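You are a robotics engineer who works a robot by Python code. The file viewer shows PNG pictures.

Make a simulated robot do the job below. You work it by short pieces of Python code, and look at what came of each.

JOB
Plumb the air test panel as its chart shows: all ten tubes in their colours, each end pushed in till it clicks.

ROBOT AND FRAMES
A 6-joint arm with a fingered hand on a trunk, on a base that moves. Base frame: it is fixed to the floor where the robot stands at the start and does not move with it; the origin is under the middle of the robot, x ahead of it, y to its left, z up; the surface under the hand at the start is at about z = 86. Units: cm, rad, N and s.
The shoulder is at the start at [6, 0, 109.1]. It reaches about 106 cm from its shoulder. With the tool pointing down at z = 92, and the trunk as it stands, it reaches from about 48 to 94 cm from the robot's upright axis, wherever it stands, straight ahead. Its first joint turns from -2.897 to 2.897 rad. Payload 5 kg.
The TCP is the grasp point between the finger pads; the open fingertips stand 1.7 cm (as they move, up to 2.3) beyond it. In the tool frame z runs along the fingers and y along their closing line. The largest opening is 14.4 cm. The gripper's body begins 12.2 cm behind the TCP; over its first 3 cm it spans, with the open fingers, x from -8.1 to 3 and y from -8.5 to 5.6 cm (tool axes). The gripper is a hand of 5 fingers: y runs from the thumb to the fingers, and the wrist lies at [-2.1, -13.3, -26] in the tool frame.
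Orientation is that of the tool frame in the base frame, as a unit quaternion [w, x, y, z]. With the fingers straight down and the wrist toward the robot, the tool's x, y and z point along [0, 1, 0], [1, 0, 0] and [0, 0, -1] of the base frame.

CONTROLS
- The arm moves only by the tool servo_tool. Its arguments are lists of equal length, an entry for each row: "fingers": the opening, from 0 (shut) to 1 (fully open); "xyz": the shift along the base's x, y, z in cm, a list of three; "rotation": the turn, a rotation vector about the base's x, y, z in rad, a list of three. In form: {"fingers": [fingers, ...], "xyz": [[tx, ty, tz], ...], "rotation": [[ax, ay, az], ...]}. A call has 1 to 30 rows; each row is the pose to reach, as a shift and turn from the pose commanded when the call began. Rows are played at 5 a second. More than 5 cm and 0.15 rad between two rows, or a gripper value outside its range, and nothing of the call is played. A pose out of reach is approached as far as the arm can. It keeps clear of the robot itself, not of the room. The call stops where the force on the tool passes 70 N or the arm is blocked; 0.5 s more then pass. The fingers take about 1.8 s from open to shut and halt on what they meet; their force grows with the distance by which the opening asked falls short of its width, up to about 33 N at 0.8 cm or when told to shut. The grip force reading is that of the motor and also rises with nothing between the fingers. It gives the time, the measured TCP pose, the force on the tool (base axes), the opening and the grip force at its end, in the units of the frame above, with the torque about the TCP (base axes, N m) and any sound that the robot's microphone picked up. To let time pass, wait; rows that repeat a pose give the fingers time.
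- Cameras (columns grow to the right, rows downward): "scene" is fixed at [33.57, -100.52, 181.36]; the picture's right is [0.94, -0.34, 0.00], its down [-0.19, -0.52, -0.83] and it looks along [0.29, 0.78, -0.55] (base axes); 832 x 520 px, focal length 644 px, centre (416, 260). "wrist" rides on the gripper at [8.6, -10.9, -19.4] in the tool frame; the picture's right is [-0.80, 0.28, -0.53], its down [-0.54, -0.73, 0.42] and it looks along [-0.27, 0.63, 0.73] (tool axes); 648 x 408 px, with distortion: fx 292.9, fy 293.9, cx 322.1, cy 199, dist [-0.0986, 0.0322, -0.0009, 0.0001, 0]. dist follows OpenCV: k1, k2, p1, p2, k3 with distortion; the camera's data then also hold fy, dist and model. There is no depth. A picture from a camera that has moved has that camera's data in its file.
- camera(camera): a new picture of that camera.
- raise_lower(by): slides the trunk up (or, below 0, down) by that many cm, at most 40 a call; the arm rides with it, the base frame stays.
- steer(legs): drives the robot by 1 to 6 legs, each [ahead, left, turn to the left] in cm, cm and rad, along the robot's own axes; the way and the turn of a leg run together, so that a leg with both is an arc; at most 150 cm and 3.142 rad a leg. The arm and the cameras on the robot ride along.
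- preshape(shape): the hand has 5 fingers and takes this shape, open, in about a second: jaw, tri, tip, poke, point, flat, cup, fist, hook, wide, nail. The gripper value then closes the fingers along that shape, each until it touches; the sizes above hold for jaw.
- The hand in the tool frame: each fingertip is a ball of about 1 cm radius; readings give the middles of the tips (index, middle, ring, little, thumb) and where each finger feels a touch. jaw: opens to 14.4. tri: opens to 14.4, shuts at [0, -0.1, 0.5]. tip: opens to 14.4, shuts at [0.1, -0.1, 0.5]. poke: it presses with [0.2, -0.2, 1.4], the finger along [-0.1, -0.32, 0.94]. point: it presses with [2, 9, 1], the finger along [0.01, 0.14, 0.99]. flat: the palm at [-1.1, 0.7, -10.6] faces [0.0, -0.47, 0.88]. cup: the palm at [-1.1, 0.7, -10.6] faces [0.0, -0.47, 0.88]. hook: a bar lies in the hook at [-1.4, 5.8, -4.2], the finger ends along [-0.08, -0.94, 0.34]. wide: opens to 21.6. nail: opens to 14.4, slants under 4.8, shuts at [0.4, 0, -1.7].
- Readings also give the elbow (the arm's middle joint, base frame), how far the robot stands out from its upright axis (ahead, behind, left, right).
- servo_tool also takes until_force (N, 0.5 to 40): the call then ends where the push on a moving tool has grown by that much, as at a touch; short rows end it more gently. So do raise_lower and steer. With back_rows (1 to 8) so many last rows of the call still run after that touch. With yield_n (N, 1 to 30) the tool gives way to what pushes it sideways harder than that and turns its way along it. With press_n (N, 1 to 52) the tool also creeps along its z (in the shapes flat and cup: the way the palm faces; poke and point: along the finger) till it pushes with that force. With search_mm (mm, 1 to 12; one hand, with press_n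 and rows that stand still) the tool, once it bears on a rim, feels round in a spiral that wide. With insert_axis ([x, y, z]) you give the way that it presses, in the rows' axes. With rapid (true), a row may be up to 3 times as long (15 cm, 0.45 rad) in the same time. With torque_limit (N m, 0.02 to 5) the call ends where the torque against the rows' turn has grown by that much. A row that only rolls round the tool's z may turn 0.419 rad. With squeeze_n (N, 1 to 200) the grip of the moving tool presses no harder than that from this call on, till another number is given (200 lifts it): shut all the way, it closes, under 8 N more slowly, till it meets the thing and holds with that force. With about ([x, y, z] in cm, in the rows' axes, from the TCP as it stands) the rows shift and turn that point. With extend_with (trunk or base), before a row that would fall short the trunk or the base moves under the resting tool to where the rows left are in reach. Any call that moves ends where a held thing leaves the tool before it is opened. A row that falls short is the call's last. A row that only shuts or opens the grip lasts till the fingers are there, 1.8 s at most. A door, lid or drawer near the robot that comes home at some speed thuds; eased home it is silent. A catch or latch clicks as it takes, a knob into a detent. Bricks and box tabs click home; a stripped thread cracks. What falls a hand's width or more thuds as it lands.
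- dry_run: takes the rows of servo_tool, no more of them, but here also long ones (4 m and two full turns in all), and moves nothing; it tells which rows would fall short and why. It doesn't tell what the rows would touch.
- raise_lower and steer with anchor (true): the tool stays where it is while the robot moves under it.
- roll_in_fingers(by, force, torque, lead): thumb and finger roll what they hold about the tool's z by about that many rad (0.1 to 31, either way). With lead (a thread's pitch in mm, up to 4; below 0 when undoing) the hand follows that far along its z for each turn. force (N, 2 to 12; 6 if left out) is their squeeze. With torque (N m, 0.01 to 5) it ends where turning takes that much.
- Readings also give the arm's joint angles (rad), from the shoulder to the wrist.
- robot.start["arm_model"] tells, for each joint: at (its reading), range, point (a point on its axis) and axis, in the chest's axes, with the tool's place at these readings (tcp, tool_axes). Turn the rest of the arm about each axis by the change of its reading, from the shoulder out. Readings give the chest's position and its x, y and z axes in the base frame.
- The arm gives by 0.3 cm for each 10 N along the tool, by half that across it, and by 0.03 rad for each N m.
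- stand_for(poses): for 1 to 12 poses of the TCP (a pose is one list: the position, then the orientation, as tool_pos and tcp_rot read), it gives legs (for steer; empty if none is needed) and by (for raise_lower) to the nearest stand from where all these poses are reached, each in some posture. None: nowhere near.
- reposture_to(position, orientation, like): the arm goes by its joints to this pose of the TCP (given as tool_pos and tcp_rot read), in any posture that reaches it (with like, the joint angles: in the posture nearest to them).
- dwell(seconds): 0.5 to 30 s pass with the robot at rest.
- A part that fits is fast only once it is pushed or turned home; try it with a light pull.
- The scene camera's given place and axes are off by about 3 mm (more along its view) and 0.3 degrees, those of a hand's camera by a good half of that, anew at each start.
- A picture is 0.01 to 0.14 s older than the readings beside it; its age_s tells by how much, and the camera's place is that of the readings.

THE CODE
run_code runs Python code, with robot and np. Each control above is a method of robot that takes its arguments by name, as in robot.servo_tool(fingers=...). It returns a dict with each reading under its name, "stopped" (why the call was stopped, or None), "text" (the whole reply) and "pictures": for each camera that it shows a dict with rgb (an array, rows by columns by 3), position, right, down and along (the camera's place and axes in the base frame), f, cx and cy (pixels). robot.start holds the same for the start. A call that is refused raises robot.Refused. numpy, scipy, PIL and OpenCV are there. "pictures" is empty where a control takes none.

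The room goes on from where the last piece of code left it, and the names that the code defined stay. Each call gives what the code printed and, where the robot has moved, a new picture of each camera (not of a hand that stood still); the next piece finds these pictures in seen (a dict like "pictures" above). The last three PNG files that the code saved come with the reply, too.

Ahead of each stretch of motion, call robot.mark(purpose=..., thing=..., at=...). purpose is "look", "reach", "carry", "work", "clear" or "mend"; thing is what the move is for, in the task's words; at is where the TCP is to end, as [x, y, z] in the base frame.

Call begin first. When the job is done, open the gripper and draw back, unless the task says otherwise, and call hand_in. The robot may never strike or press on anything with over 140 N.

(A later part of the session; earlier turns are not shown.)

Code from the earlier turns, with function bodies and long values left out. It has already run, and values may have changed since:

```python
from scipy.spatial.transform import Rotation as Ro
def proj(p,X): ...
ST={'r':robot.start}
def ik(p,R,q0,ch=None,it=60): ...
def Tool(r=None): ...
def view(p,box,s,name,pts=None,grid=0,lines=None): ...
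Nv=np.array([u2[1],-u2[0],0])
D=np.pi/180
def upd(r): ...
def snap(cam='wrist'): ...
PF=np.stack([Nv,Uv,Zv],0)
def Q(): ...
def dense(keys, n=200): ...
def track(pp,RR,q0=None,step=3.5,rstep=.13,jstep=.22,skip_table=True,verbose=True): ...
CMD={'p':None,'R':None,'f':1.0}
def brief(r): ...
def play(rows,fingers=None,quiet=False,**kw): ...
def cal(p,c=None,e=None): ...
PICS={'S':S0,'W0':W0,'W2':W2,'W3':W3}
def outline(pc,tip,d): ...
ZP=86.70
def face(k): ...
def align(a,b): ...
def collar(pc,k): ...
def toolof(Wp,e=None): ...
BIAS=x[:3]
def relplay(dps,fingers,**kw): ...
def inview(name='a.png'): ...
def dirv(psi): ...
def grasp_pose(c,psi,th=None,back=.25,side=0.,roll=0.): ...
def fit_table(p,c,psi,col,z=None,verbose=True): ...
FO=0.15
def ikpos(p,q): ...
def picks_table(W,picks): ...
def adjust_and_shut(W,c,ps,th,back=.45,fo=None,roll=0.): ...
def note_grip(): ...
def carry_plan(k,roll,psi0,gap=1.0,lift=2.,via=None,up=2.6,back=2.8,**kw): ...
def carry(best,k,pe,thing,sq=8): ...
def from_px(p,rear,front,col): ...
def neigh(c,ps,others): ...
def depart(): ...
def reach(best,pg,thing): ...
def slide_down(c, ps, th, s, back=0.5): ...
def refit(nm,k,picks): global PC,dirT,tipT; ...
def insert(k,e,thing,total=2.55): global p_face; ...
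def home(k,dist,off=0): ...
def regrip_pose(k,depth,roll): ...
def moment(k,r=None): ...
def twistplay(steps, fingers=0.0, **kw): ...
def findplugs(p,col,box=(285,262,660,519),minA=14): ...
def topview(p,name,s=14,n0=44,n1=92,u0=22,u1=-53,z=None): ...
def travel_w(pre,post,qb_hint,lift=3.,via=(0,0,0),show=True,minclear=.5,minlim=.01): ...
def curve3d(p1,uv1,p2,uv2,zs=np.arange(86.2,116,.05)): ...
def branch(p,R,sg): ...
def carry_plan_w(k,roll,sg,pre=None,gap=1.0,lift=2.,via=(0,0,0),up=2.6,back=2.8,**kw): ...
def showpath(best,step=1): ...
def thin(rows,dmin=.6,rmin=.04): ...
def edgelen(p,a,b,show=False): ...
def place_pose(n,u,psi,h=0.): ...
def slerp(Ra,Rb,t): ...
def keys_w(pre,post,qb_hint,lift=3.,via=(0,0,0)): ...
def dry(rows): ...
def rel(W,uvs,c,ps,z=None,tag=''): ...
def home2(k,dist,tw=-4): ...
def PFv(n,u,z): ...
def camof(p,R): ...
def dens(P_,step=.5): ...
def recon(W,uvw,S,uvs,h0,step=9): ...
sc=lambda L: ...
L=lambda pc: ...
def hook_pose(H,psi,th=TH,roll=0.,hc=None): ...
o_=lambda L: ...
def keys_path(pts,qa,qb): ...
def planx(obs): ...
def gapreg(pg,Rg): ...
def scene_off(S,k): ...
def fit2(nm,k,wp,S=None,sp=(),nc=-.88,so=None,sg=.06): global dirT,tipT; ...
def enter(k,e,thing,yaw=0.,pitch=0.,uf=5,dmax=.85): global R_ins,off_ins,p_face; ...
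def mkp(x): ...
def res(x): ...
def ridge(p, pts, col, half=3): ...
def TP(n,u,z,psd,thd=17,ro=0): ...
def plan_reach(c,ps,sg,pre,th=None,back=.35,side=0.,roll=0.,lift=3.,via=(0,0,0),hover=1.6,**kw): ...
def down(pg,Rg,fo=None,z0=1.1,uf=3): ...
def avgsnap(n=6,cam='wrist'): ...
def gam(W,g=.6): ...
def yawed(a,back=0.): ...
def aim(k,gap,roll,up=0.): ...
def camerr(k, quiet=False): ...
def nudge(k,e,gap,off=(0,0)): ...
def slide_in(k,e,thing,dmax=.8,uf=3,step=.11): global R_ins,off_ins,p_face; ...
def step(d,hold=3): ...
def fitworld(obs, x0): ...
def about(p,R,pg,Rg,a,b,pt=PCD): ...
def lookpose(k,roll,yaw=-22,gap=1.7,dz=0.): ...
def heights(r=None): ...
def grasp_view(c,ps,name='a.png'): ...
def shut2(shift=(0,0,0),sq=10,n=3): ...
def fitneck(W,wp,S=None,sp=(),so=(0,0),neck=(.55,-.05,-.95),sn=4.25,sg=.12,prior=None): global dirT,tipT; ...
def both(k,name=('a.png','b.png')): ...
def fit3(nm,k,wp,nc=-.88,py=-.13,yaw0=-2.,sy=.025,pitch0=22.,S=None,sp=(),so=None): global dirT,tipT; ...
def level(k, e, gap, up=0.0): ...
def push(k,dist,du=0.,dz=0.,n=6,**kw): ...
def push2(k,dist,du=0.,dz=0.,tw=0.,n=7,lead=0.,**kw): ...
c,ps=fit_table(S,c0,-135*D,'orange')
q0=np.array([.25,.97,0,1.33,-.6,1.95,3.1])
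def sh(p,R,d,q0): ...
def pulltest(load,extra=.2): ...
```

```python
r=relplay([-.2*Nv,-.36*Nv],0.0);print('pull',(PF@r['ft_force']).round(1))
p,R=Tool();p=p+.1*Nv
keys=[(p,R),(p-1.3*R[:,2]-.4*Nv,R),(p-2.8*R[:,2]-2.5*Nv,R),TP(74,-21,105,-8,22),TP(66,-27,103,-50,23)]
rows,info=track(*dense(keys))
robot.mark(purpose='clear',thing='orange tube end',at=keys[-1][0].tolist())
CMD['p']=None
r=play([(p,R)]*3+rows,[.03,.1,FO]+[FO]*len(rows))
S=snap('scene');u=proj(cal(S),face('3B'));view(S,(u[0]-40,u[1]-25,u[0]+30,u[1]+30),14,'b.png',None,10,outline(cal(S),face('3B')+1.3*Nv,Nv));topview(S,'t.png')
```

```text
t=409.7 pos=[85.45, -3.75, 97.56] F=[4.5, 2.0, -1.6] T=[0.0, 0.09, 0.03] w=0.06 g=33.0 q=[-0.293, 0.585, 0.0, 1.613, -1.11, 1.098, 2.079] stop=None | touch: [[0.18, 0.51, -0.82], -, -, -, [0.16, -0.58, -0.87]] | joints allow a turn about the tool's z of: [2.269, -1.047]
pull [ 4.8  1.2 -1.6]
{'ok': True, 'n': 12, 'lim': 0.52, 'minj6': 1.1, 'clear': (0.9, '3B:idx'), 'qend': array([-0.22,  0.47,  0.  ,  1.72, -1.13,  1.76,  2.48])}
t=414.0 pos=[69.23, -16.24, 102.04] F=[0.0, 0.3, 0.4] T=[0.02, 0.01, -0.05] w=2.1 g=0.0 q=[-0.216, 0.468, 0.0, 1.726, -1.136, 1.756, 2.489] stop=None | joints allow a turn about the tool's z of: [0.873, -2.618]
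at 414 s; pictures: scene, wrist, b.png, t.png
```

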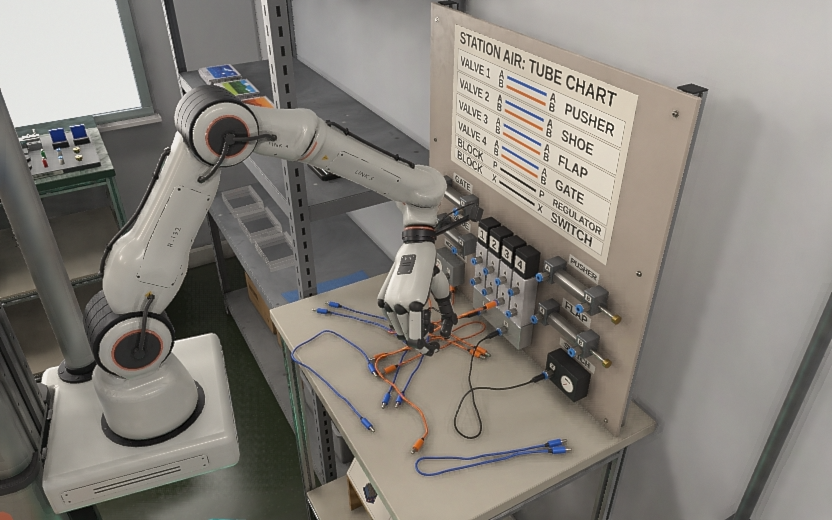

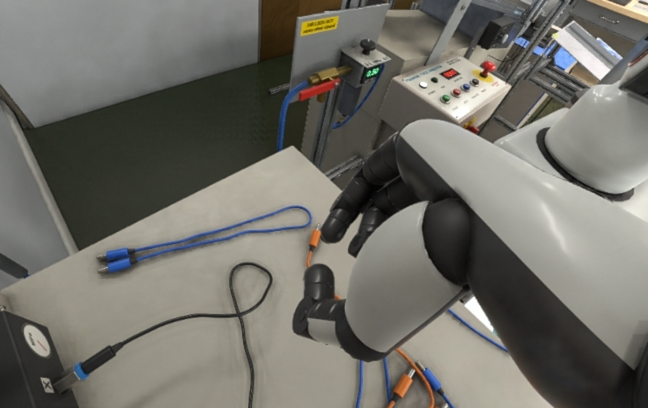

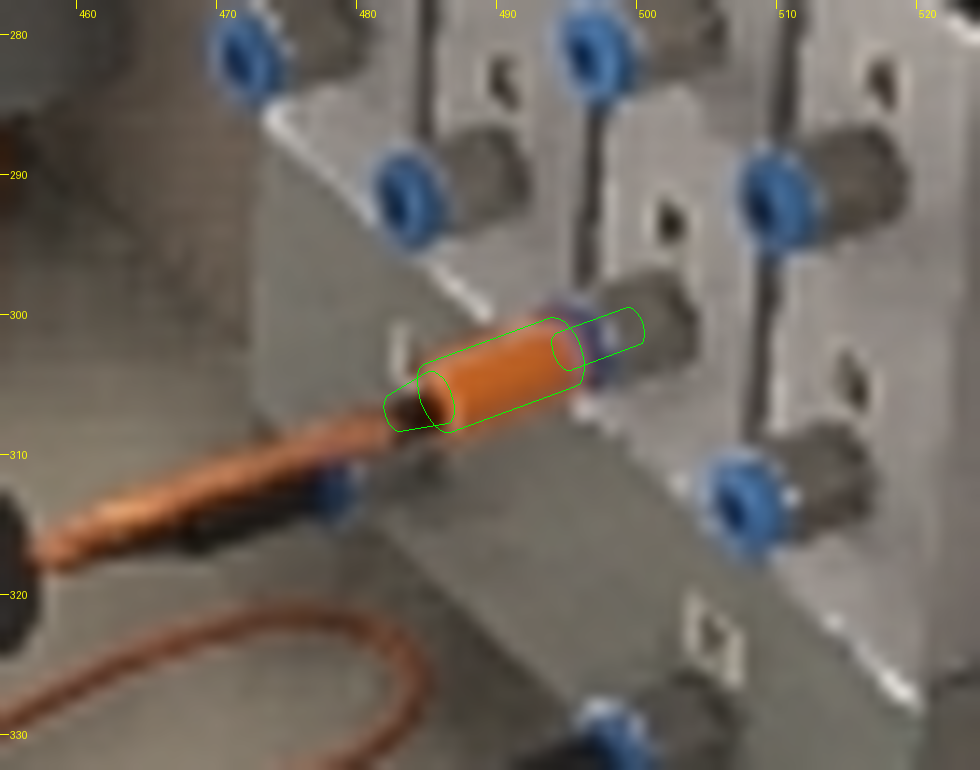

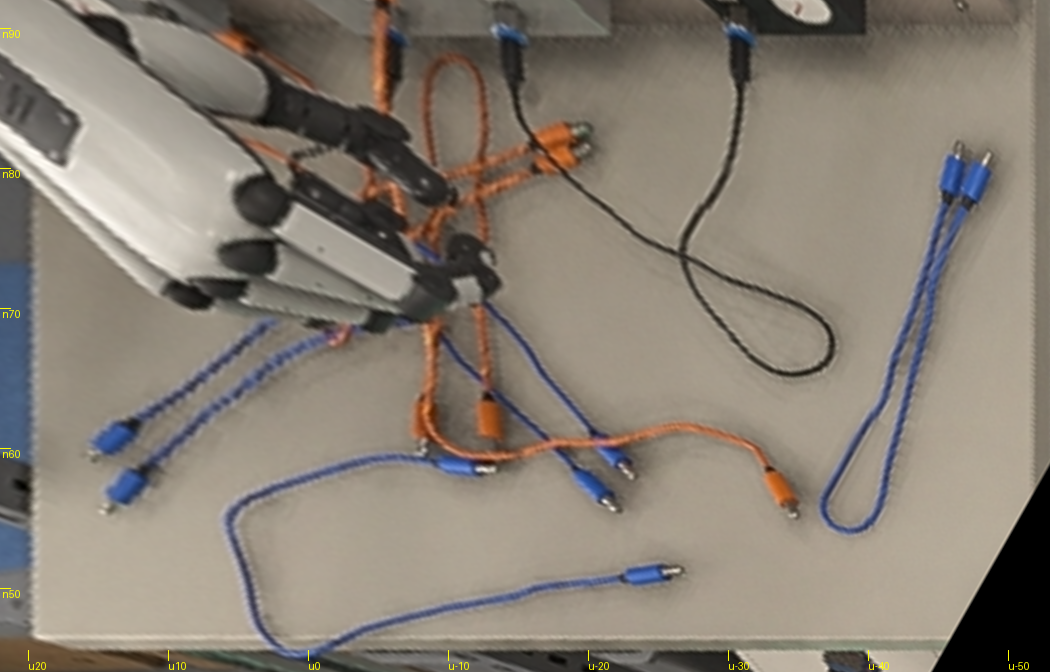

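```python
robot.mark(purpose='reach',thing='orange tube, other end',at=grasp_pose(c,ps,25*D,back=.45)[0].tolist())
r=upd(robot.steer(legs=[[-6,10,0]],anchor=True));CMD['p']=None;print(brief(r),r['robot x, y, heading'],r['chest position'])
W=snap();c1,ps1=fit_table(W,c,ps,'orange');u=proj(cal(W),c);view(W,(u[0]-25,u[1]-25,u[0]+25,u[1]+25),16,'a.png',None,10,outline(cal(W),c1+2.45*dirv(ps1),dirv(ps1)))
pg,Rg=grasp_pose(c,-135*D,25*D,back=.45)
keys=[Tool(),TP(60,-31,97,-95,24),(pg+[0,0,4.5],Rg),(pg+[0,0,1.6],Rg)]
rows,info=track(*dense(keys));print(ik(pg,Rg,info['qend'])[0].round(2))
```

```text
t=416.9 pos=[69.21, -16.31, 101.99] F=[-0.3, 0.4, 0.2] T=[-0.01, 0.0, -0.01] w=2.1 g=0.1 q=[-0.03, 0.586, 0.0, 1.538, -1.196, 1.707, 2.342] stop=None |  [5.81, -0.25, -0.0] [5.88, -0.26, 115.99]
plug [ 61.46 -24.36  86.7 ] nuz [ 56.61 -34.14  86.7 ] psi -135.6 corr 0.947
{'ok': True, 'n': 15, 'lim': 0.13, 'minj6': 1.71, 'clear': (2.9, 'table:thb2'), 'qend': array([ 0.33,  1.19,  0.  ,  0.86, -0.92,  2.35,  2.87])}
[ 0.33  1.22  0.    0.84 -0.9   2.32  2.89]
at 417 s; pictures: scene, wrist, a.png
```

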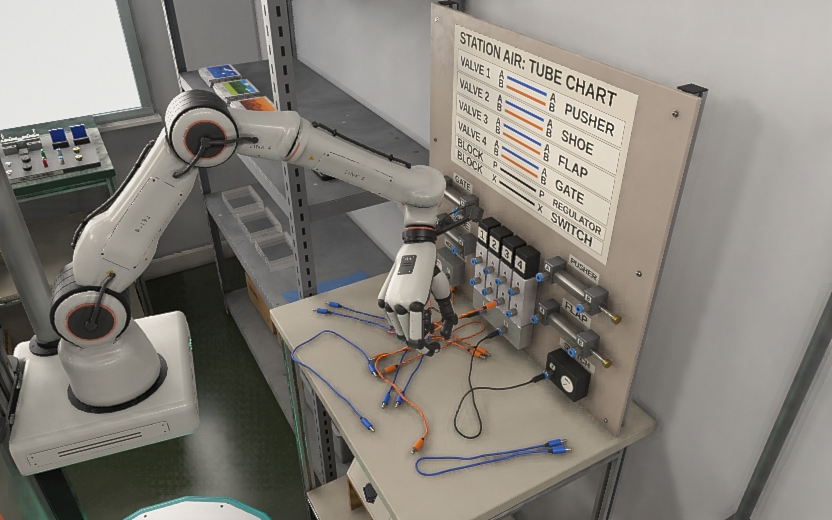

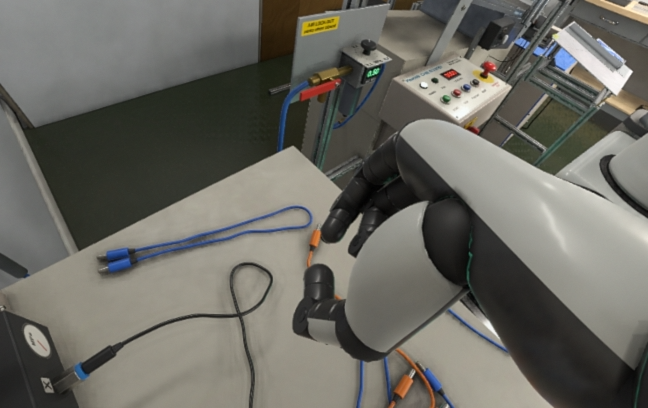

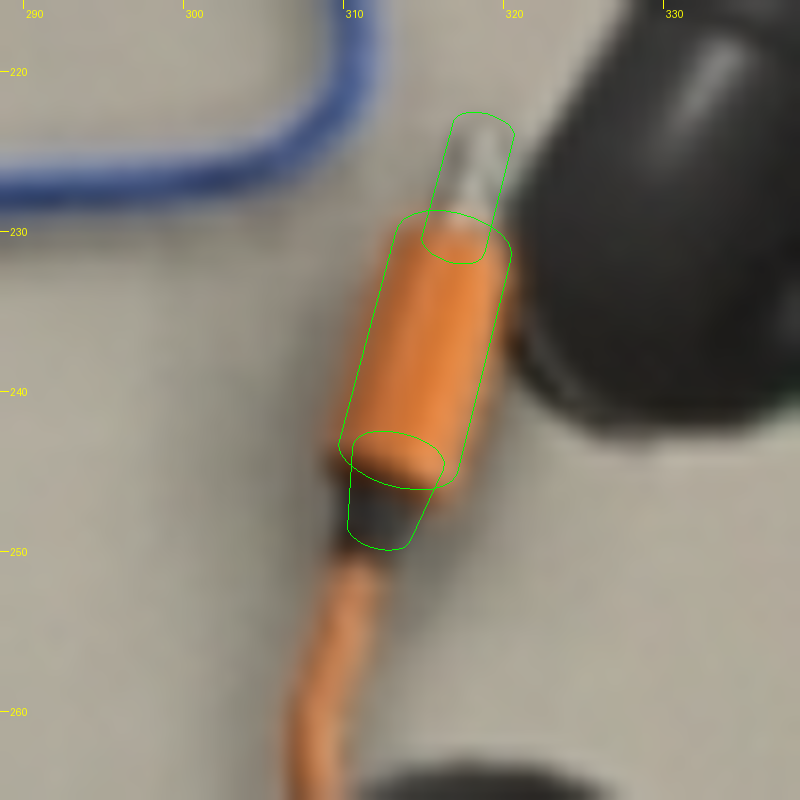

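```python
S=snap('scene');Sc=cal(S);Wc=cal(W)
t,d=fitworld([(Sc,0,(411.7,451.8),.4),(Sc,2.45,(418.3,444.5),.3),(Sc,4.4,(423,437.6),.5),(Wc,0,(318.8,223.8),.5),(Wc,2.45,(315,237.7),.3),(Wc,4.4,(311.6,249.5),.5)],[*(c+2.45*dirv(ps)),ps,0])
c=t-2.45*d;c[2]=ZP;ps=np.arctan2(d[1],d[0])
pg,Rg=grasp_pose(c,ps,25*D,back=.4)
keys=[Tool(),TP(60,-31,97,-95,24),(pg+[0,0,4.8],Rg),(pg+[0,0,1.9],Rg)]
rows,info=track(*dense(keys))
print(robot.dry_run(fingers=[FO]*len(rows),xyz=[(p-Tool()[0]).tolist() for p,R in rows],rotation=[Ro.from_matrix(R@Tool()[1].T).as_rotvec().tolist() for p,R in rows])['text'])
```

```text
tip [ 54.82 -35.38  87.26] centre [ 56.87 -34.05  86.98] psi,pitch down [-137.5   -6.6] res [-0.   1.3 -1.7 -1.5 -1.   0.1  0.5 -1.1 -1.3  0.2 -1.4  0.8]
{'ok': True, 'n': 15, 'lim': 0.12, 'minj6': 1.71, 'clear': (3.2, 'table:thb2'), 'qend': array([ 0.35,  1.19,  0.  ,  0.84, -0.91,  2.37,  2.88])}
every row is in reach
fingertips at the last pose, as now bent (base frame): [[60.4, -22.2, 89.0], [64.9, -21.8, 93.1], [67.1, -20.4, 93.2], [68.6, -19.3, 93.4], [63.4, -25.3, 89.3]]
at 417 s; pictures: scene, wrist
```

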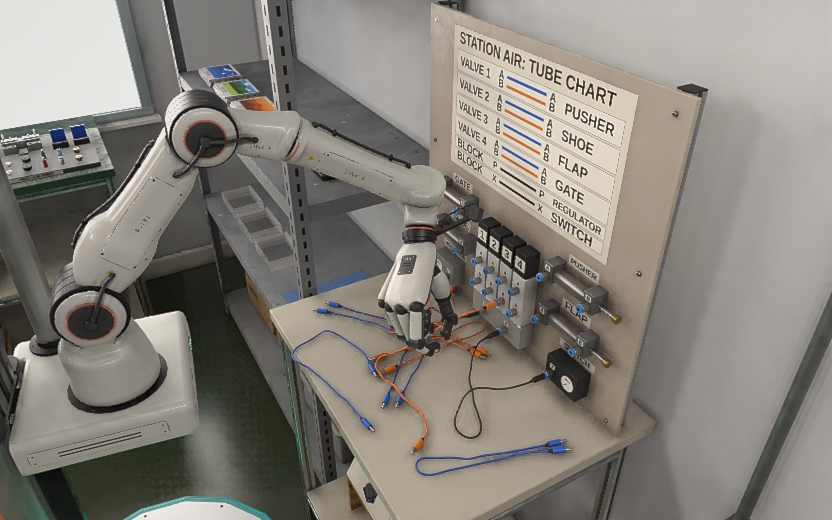

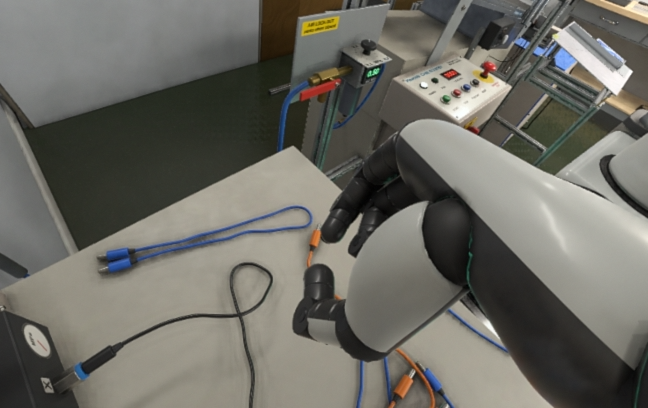

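```python
r=play(rows,FO)
W=grasp_view(c,ps);cc,pp=fit_table(W,c,ps,'orange');S=snap('scene');c3,p3=fit_table(S,c,ps,'orange');view(S,(390,405,460,470),12,'b.png',None,10)
```

```text
t=421.0 pos=[61.48, -24.1, 87.55] F=[0.0, -0.4, -0.5] T=[0.04, -0.03, 0.01] w=2.1 g=0.2 q=[0.351, 1.187, 0.0, 0.859, -0.901, 2.354, 2.894] stop=None | joints allow a turn about the tool's z of: [0.0, -3.665]
plug [ 61.06 -24.04  86.7 ] nuz [ 56.27 -33.77  86.7 ] psi -113.8 corr 0.685
plug [ 61.81 -23.93  86.7 ] nuz [ 57.03 -33.78  86.7 ] psi -138.5 corr 0.951
at 421 s; pictures: scene, wrist, a.png, b.png
```

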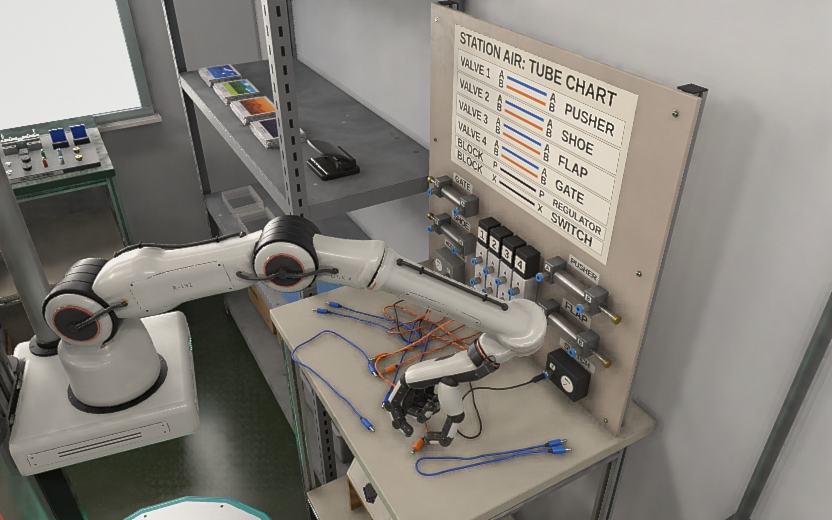

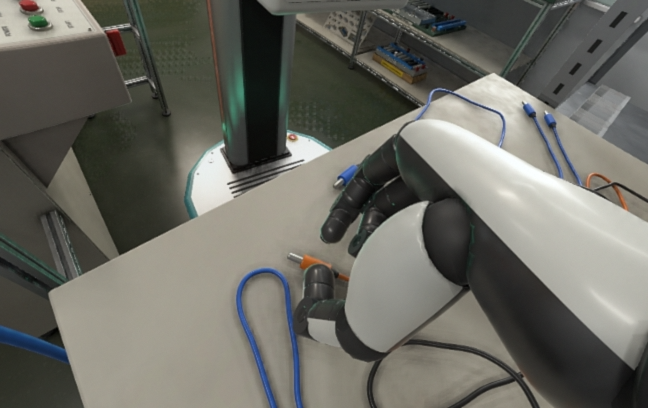

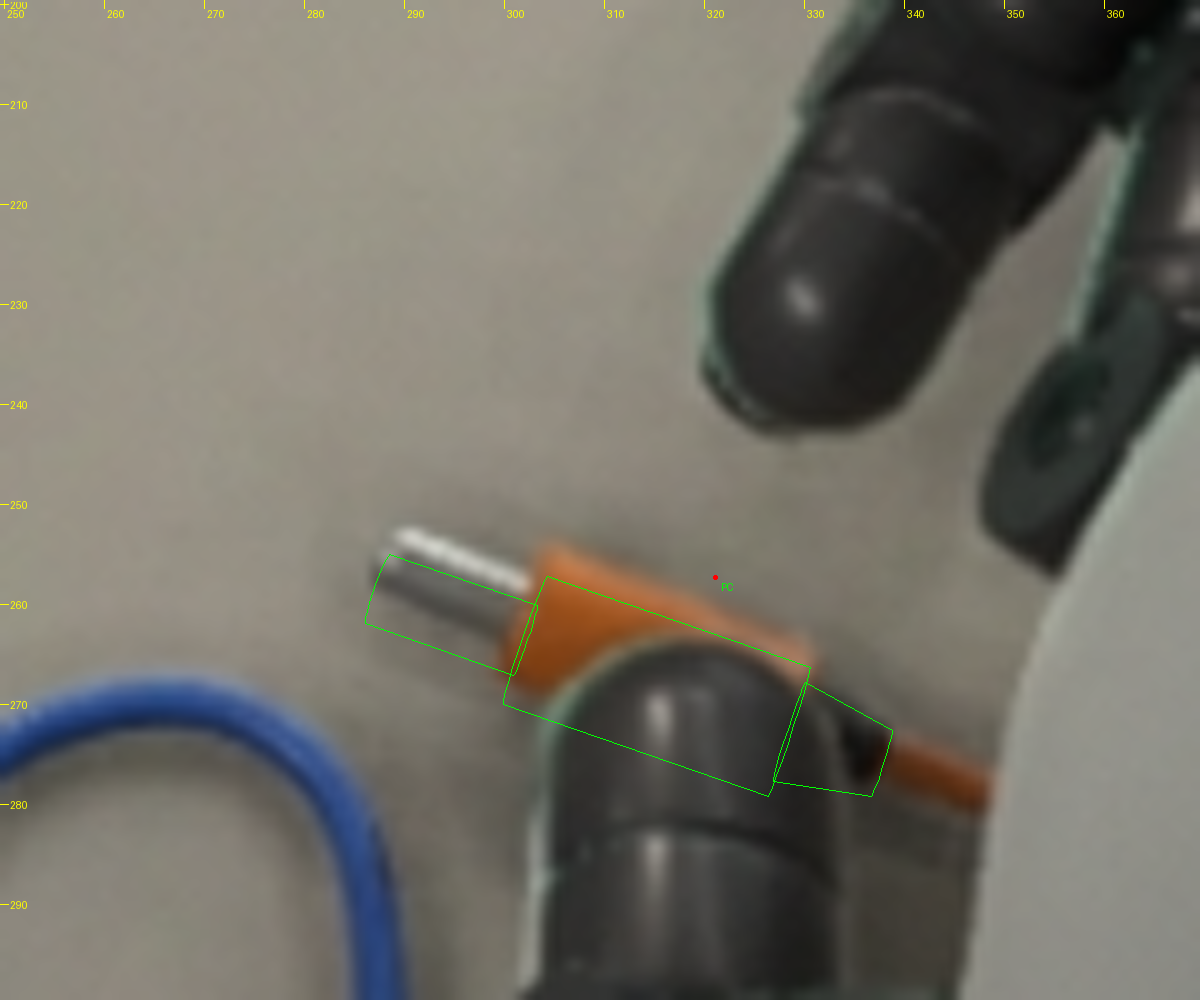

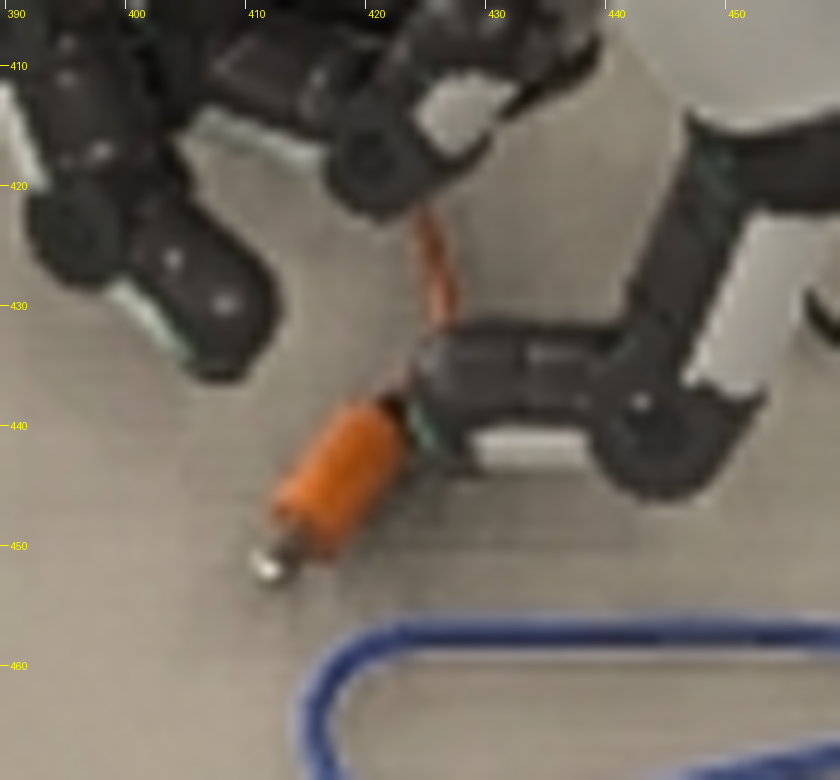

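```python
Sc=cal(S);Wc=cal(W)
t,d=fitworld([(Sc,0,(412,451.8),.4),(Sc,2.45,(418.3,444.5),.3),(Sc,4.4,(423,437.6),.5),(Wc,0,(287.7,255.3),.3),(Wc,1.3,(302.3,260.5),.3),(Wc,4.4,(338,275.3),.3)],[*(c+2.45*dirv(ps)),ps,0])
c=t-2.45*d;c[2]=ZP;ps=np.arctan2(d[1],d[0])
P0,R0=W['tool'];offs=Tool()[0]+BIAS-P0;print('reading-cam',offs.round(2),'cmd-reading',(CMD['p']-Tool()[0]).round(2))
pg,Rg=grasp_pose(c,ps,25*D,back=.4);print(ik(pg,Rg,Q())[0].round(2),(pg-CMD['p']).round(2))
r=down(pg,Rg,z0=1.2)
W=grasp_view(c,ps);P0,R0=W['tool'];print('centre in tool',(c-P0)@R0,r['fingertips']);S=snap('scene');view(S,(390,415,460,470),14,'b.png',None,10)
```

```text
tip [ 54.82 -35.41  87.37] centre [ 56.87 -34.09  87.1 ] psi,pitch down [-137.6   -6.5] res [-0.5  0.6 -1.3 -2.5 -0.7 -0.5 -0.2 -0.8  0.6  2.  -1.1 -0. ]
reading-cam [ 0.05  0.04 -0.11] cmd-reading [0.16 0.05 0.02]
[ 0.35  1.23  0.    0.83 -0.88  2.33  2.91] [ 0.01 -0.04 -1.9 ]
t=423.2 pos=[61.51, -24.05, 85.52] F=[0.3, 0.2, 0.5] T=[-0.02, -0.01, 0.03] w=2.1 g=0.1 q=[0.351, 1.225, 0.0, 0.838, -0.878, 2.323, 2.916] stop=stopped in row 8: the force on the tool changed by as much as was asked; the commanded pose now lies on the row's line, as far along as the tool got | touch: [[-0.29, 1.41, -0.64], -, -, -, -] | joints allow a turn about the tool's z of: [0.0, -3.665] | stopped in row 8: the force on the tool changed by as much as was asked; the commanded pose now lies on the row's line, as far along as the tool got
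ball heights [1.05, 1.08]
centre in tool [ 0.57 -0.2  -0.84] [[0.25, 2.11, -1.68], [-1.2, -0.54, -6.66], [-3.56, -0.94, -7.85], [-5.17, -1.18, -8.88], [0.27, -2.17, -1.7]]
at 423 s; pictures: scene, wrist, a.png, b.png
```

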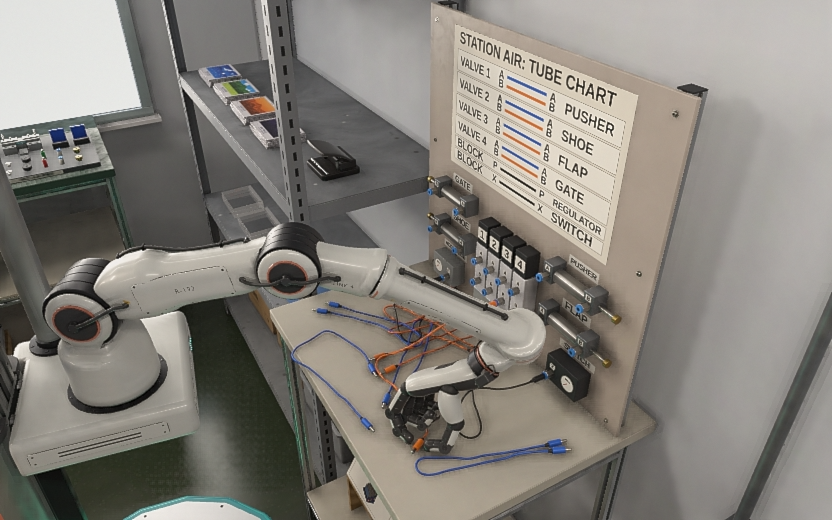

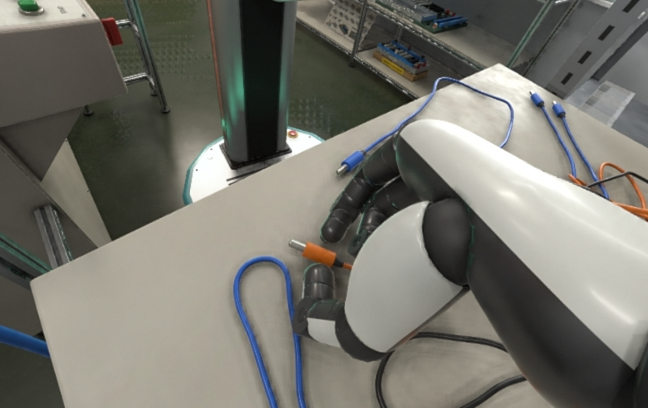

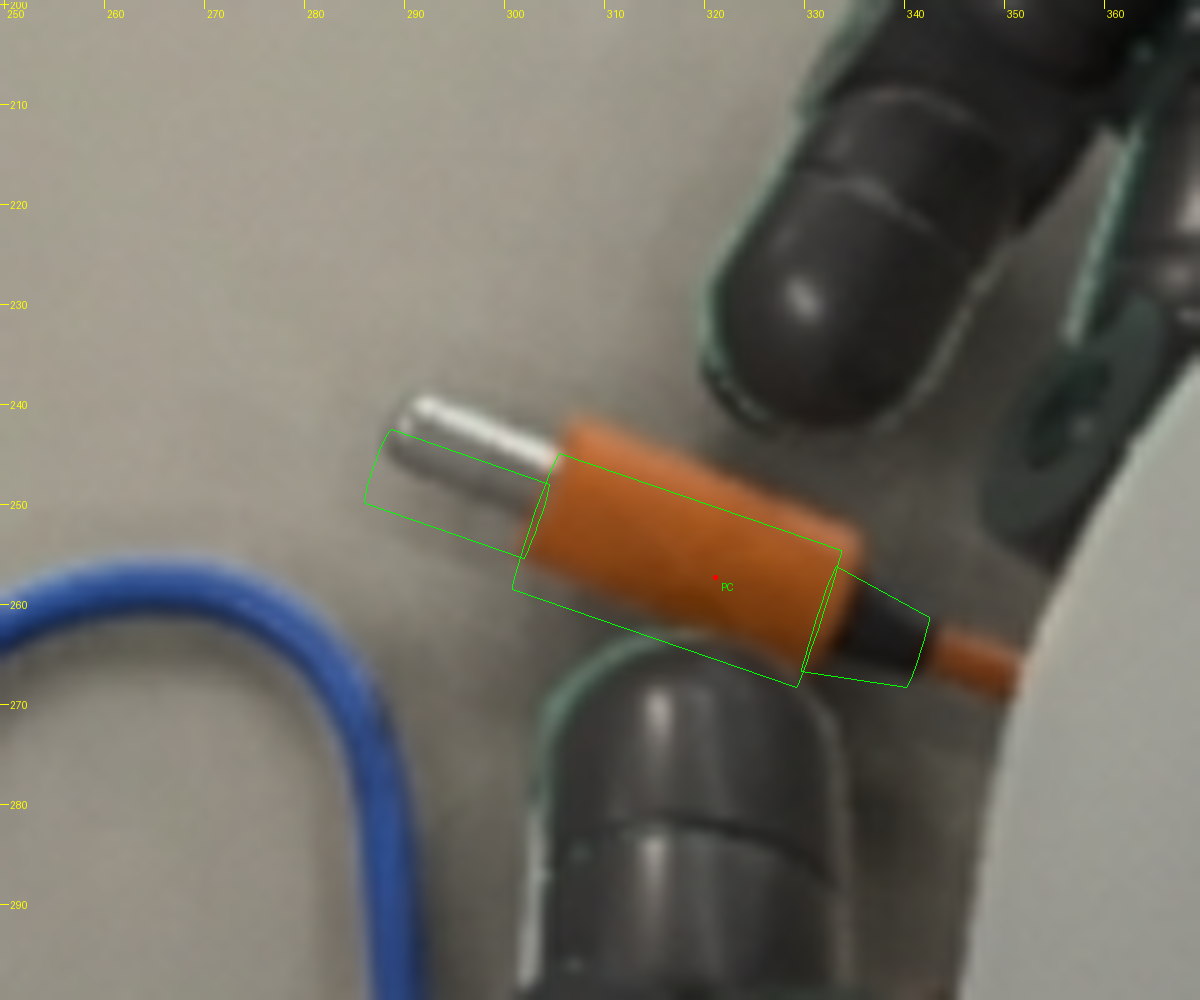

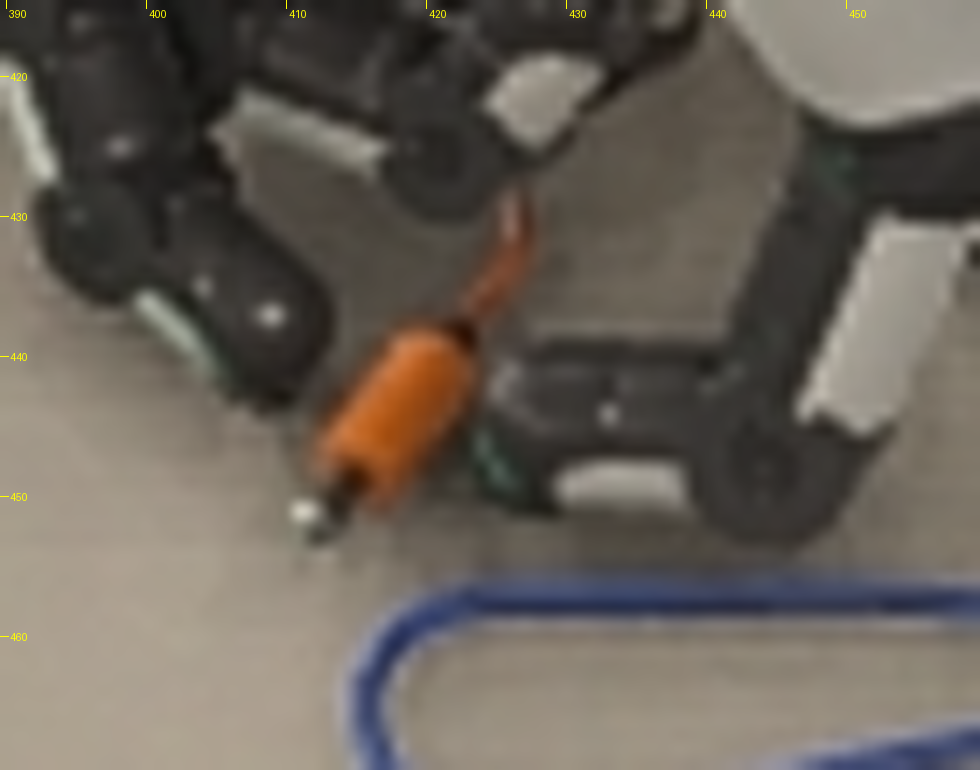

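```python
r=shut2(shift=-.14*dirv(ps),sq=6,n=3)
tipT=np.array([2.93,-.17,.05]);dirT=np.array([np.cos(24*D),-.03,np.sin(24*D)]);dirT/=np.linalg.norm(dirT)
W=inview('a.png');S=snap('scene');view(S,(390,415,460,470),14,'b.png',None,10)
```

```text
t=424.3 pos=[61.71, -23.98, 85.58] F=[-0.3, 0.4, -0.8] T=[0.04, 0.0, 0.03] w=0.55 g=6.4 q=[0.349, 1.23, 0.0, 0.829, -0.881, 2.33, 2.913] stop=None | mean force: [0.03, 0.22, -0.04] | touch: [[0.36, 0.33, -1.31], -, -, -, [0.13, -0.78, -1.34]] | joints allow a turn about the tool's z of: [0.0, -3.665]
[[0.53, 1.19, -1.56], [-1.18, -0.57, -6.92], [-3.48, -1.0, -8.07], [-5.16, -1.1, -8.91], [0.28, -1.62, -1.77]]
at 424 s; pictures: scene, wrist, a.png, b.png
```

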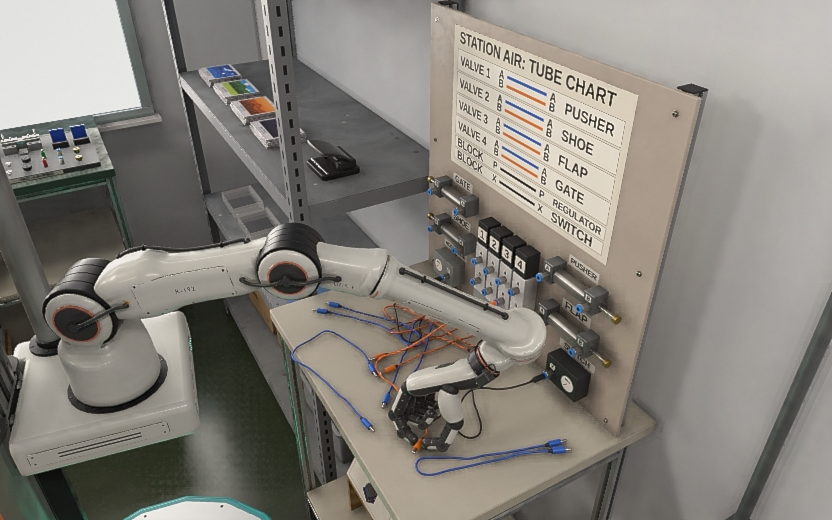

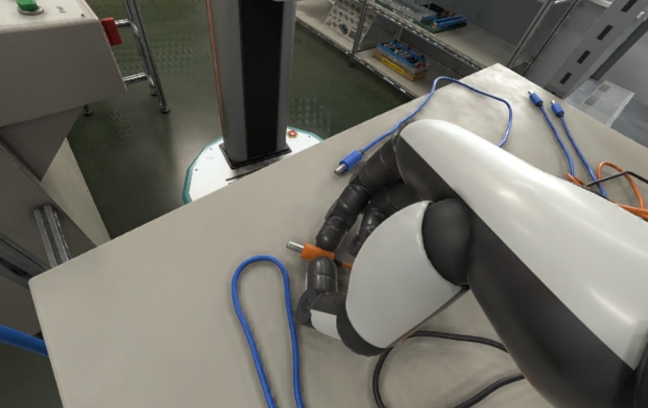

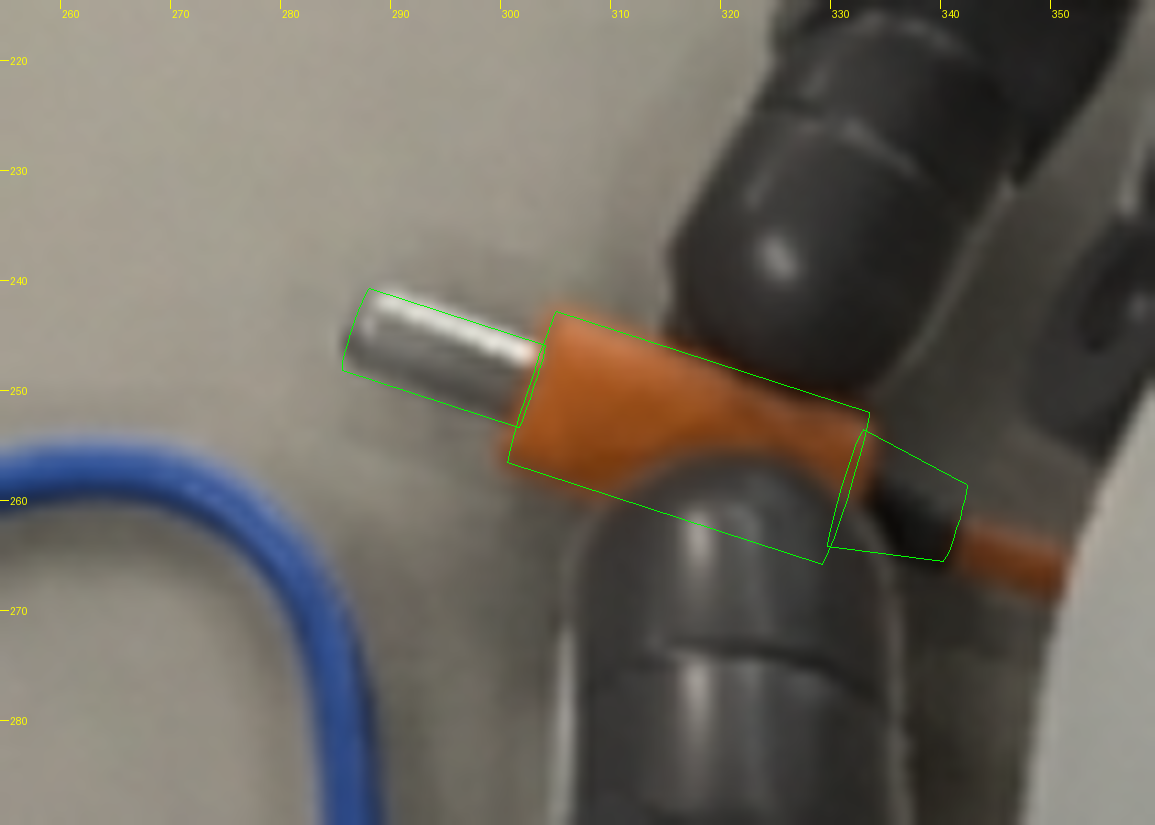

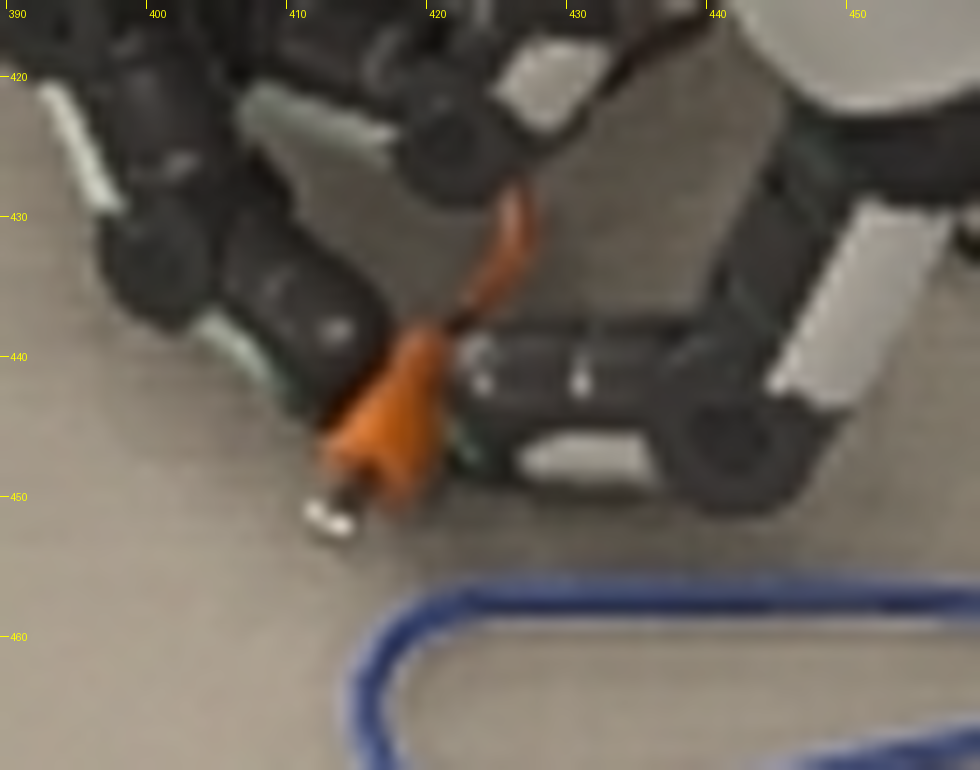

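```python
def carry_keys(keys,thing,at,sq0=8,sq1=18,n0=9,step=3.5):
    rows,info=track(*dense(keys),step=step)
    assert info['ok'] and info['lim']>0 and info['clear'][0]>.4,info
    robot.mark(purpose='carry',thing=thing,at=at.tolist())
    p,R=Tool();rows=[(p+[0,0,.6],R)]+[x for x in rows if x[0][2]>p[2]+1.0 or np.linalg.norm(x[0]-p)>2]
    CMD['p']=None
    r=play(rows[:n0],0.0,squeeze_n=sq0,quiet=True);print('w',r['width'],'g',r['grip_force'],r.get('touch'))
    if r['width']>.1 and not r['stopped'] and len(rows)>n0: r=play(rows[n0:],0.0,squeeze_n=sq1)
    return r
p,R=Tool();pl,Rl=lookpose('flapB',0,yaw=-32,gap=4.)
keys=[(p,R),(p+[0,0,1.2],R),(p+[0,0,2.8],R),TP(58,-34,94,-115,25),TP(62,-35.5,100,-75,25),TP(70,-38,102.5,-42,24),(pl,Rl)]
r=carry_keys(keys,'orange tube, other end',aim('flapB',0,0)[0])
W=inview('a.png');PICS['a']=W;S=snap('scene');T=toolof(W);u=proj(cal(S),T[0]+T[1]@tipT);view(S,(u[0]-30,u[1]-18,u[0]+26,u[1]+18),20,'b.png',None,10,outline(cal(S),T[0]+T[1]@tipT,T[1]@dirT)+collar(cal(S),'flapB'))
```

```text
{'ok': True, 'n': 19, 'lim': 0.09, 'minj6': 1.32, 'clear': (1.2, 'table:thb2'), 'qend': array([ 0.13,  0.79,  0.  ,  1.22, -1.21,  1.32,  2.01])}
w 0.4 g 5.2 [[0.44, 0.45, -1.31], None, None, None, [0.2, -0.68, -1.39]]
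t=429.4 pos=[83.97, -26.23, 101.17] F=[0.2, 0.6, -1.1] T=[-0.02, -0.05, -0.01] w=0.4 g=4.8 q=[0.129, 0.792, 0.0, 1.215, -1.213, 1.33, 2.011] stop=None | touch: [[0.41, 0.39, -1.37], -, -, -, [0.18, -0.65, -1.31]] | joints allow a turn about the tool's z of: [0.873, -1.396]
at 429 s; pictures: scene, wrist, a.png, b.png
```

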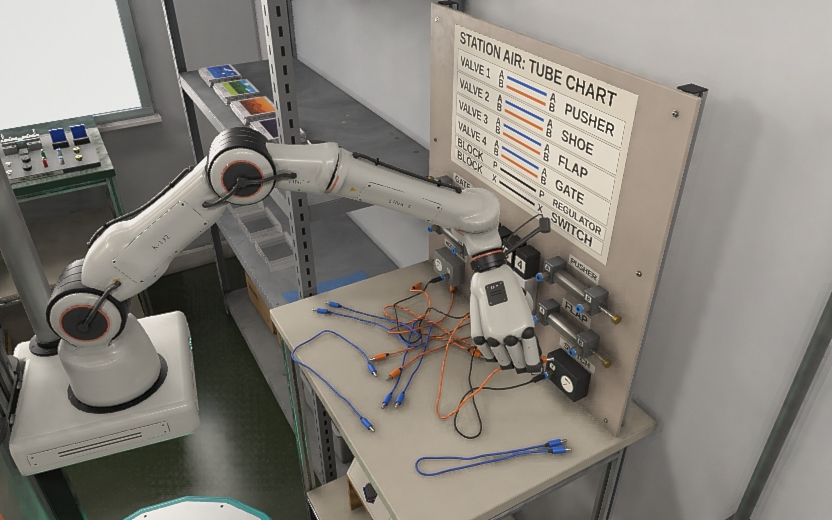

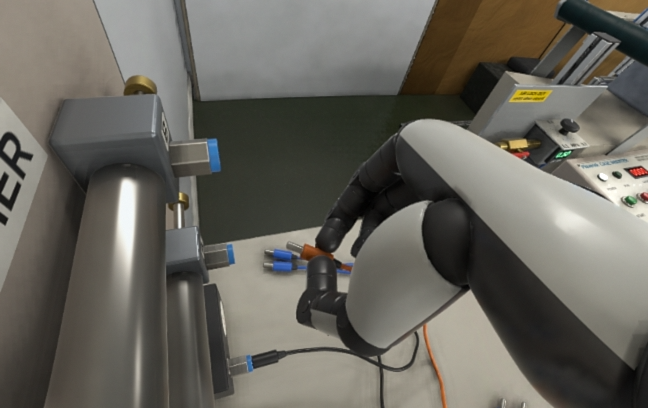

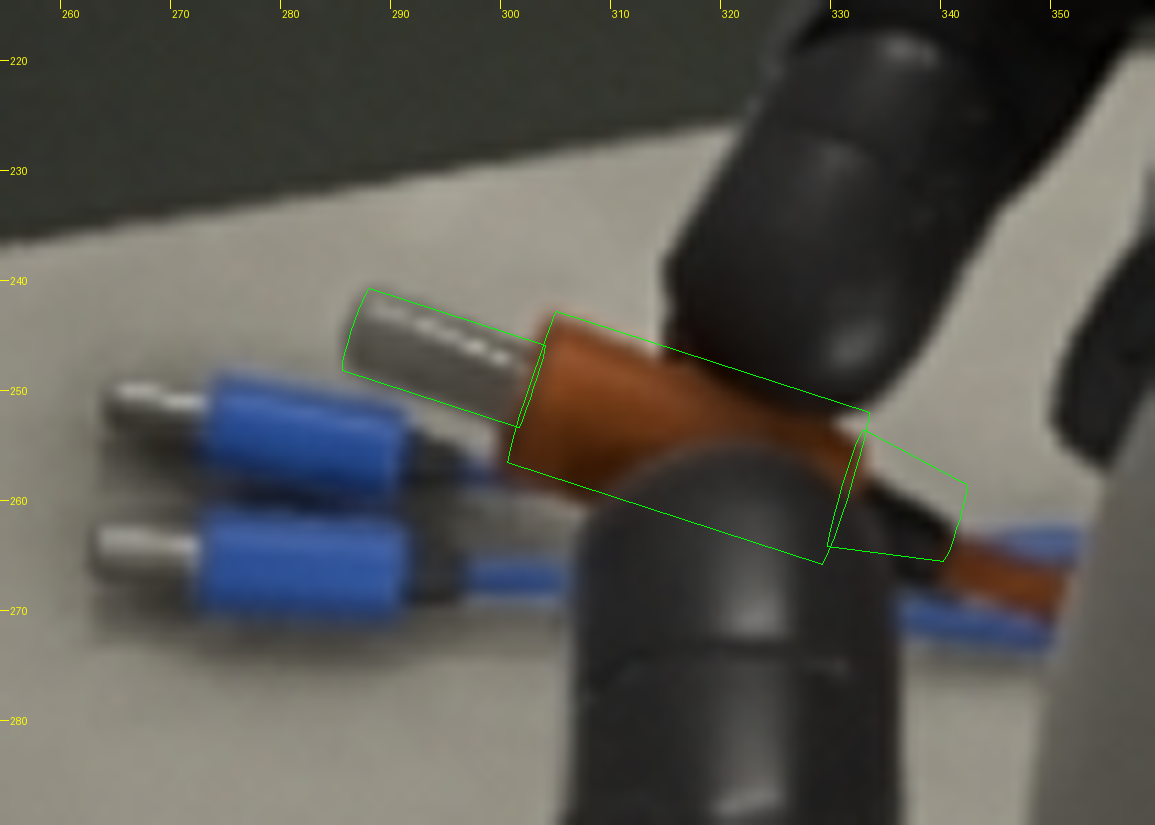

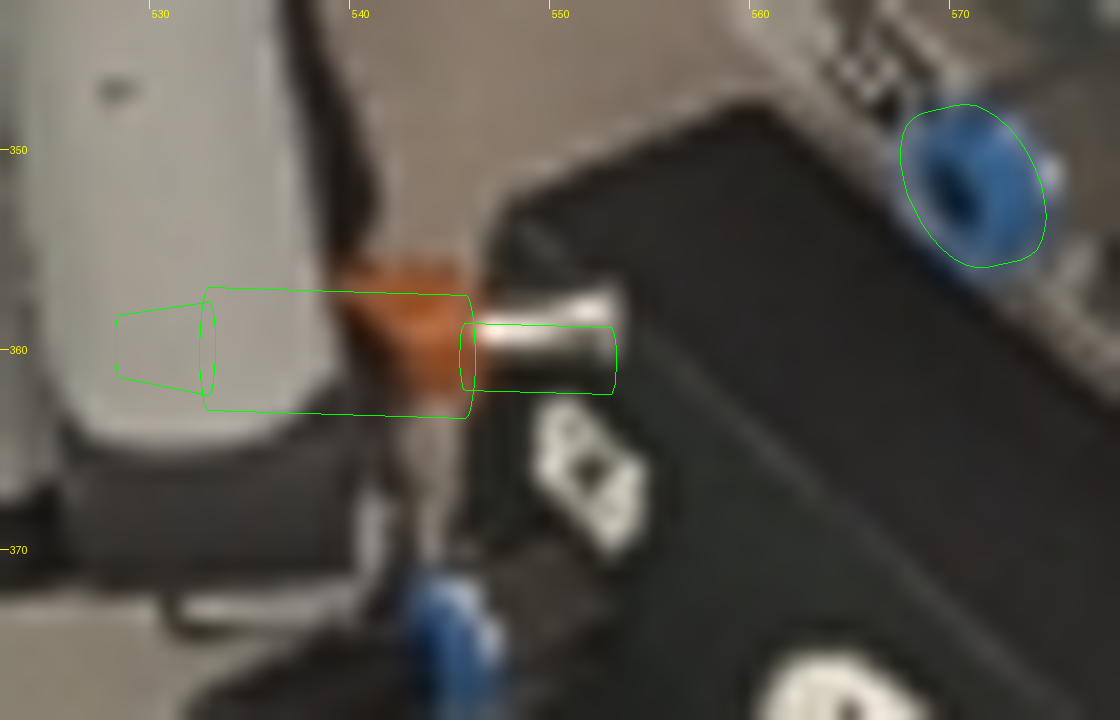

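```python
print(scene_off(S,'flapB'))
wp=[(0,(286.3,244.3)),(1.3,(302,250.3)),(4.4,(340.4,265.3))]
fit3('a','flapB',wp,sy=.025)
e=fit3('a','flapB',wp,sy=.08,S=S,sp=[(0,(553.3,358.8)),(1.3,(546.2,359.0))])
print(ST['r']['fingertips'])
```

```text
[0.25 0.07]
tip [ 2.96 -0.19  0.02] pitch,yaw [19.21 -0.79] pinch [ 0.27 -0.15 -0.91] res [ 0.9  0.3  1.   0.6 -1.7 -1.2  0.1 -0.6 -0.4 -0.2  0.8]
model px tip [286.65 244.42] front [302.38 250.52] end [339.71 264.84]
tip rel port (n,u,z) [-4.1  -0.07 -0.11] dir yaw,pitch [-32.98   4.65]
tip [ 3.05 -0.33 -0.23] pitch,yaw [16.02 -2.46] pinch [ 0.29 -0.21 -1.02] res [ 0.7  0.   1.2  0.4 -1.8 -1.4  0.3 -0.1 -0.4  1.3  0.4 -1.9 -1.3 -0.4 -0.1]
model px tip [286.59 244.3 ] front [302.47 250.47] end [339.7  264.76]
tip rel port (n,u,z) [-4.05  0.06  0.16] dir yaw,pitch [-31.08   7.83]
[[0.53, 1.05, -1.65], [-1.24, -0.57, -7.46], [-3.51, -0.9, -8.53], [-5.23, -0.98, -9.35], [0.36, -1.54, -1.86]]
at 429 s; pictures: b.png, a.png
```

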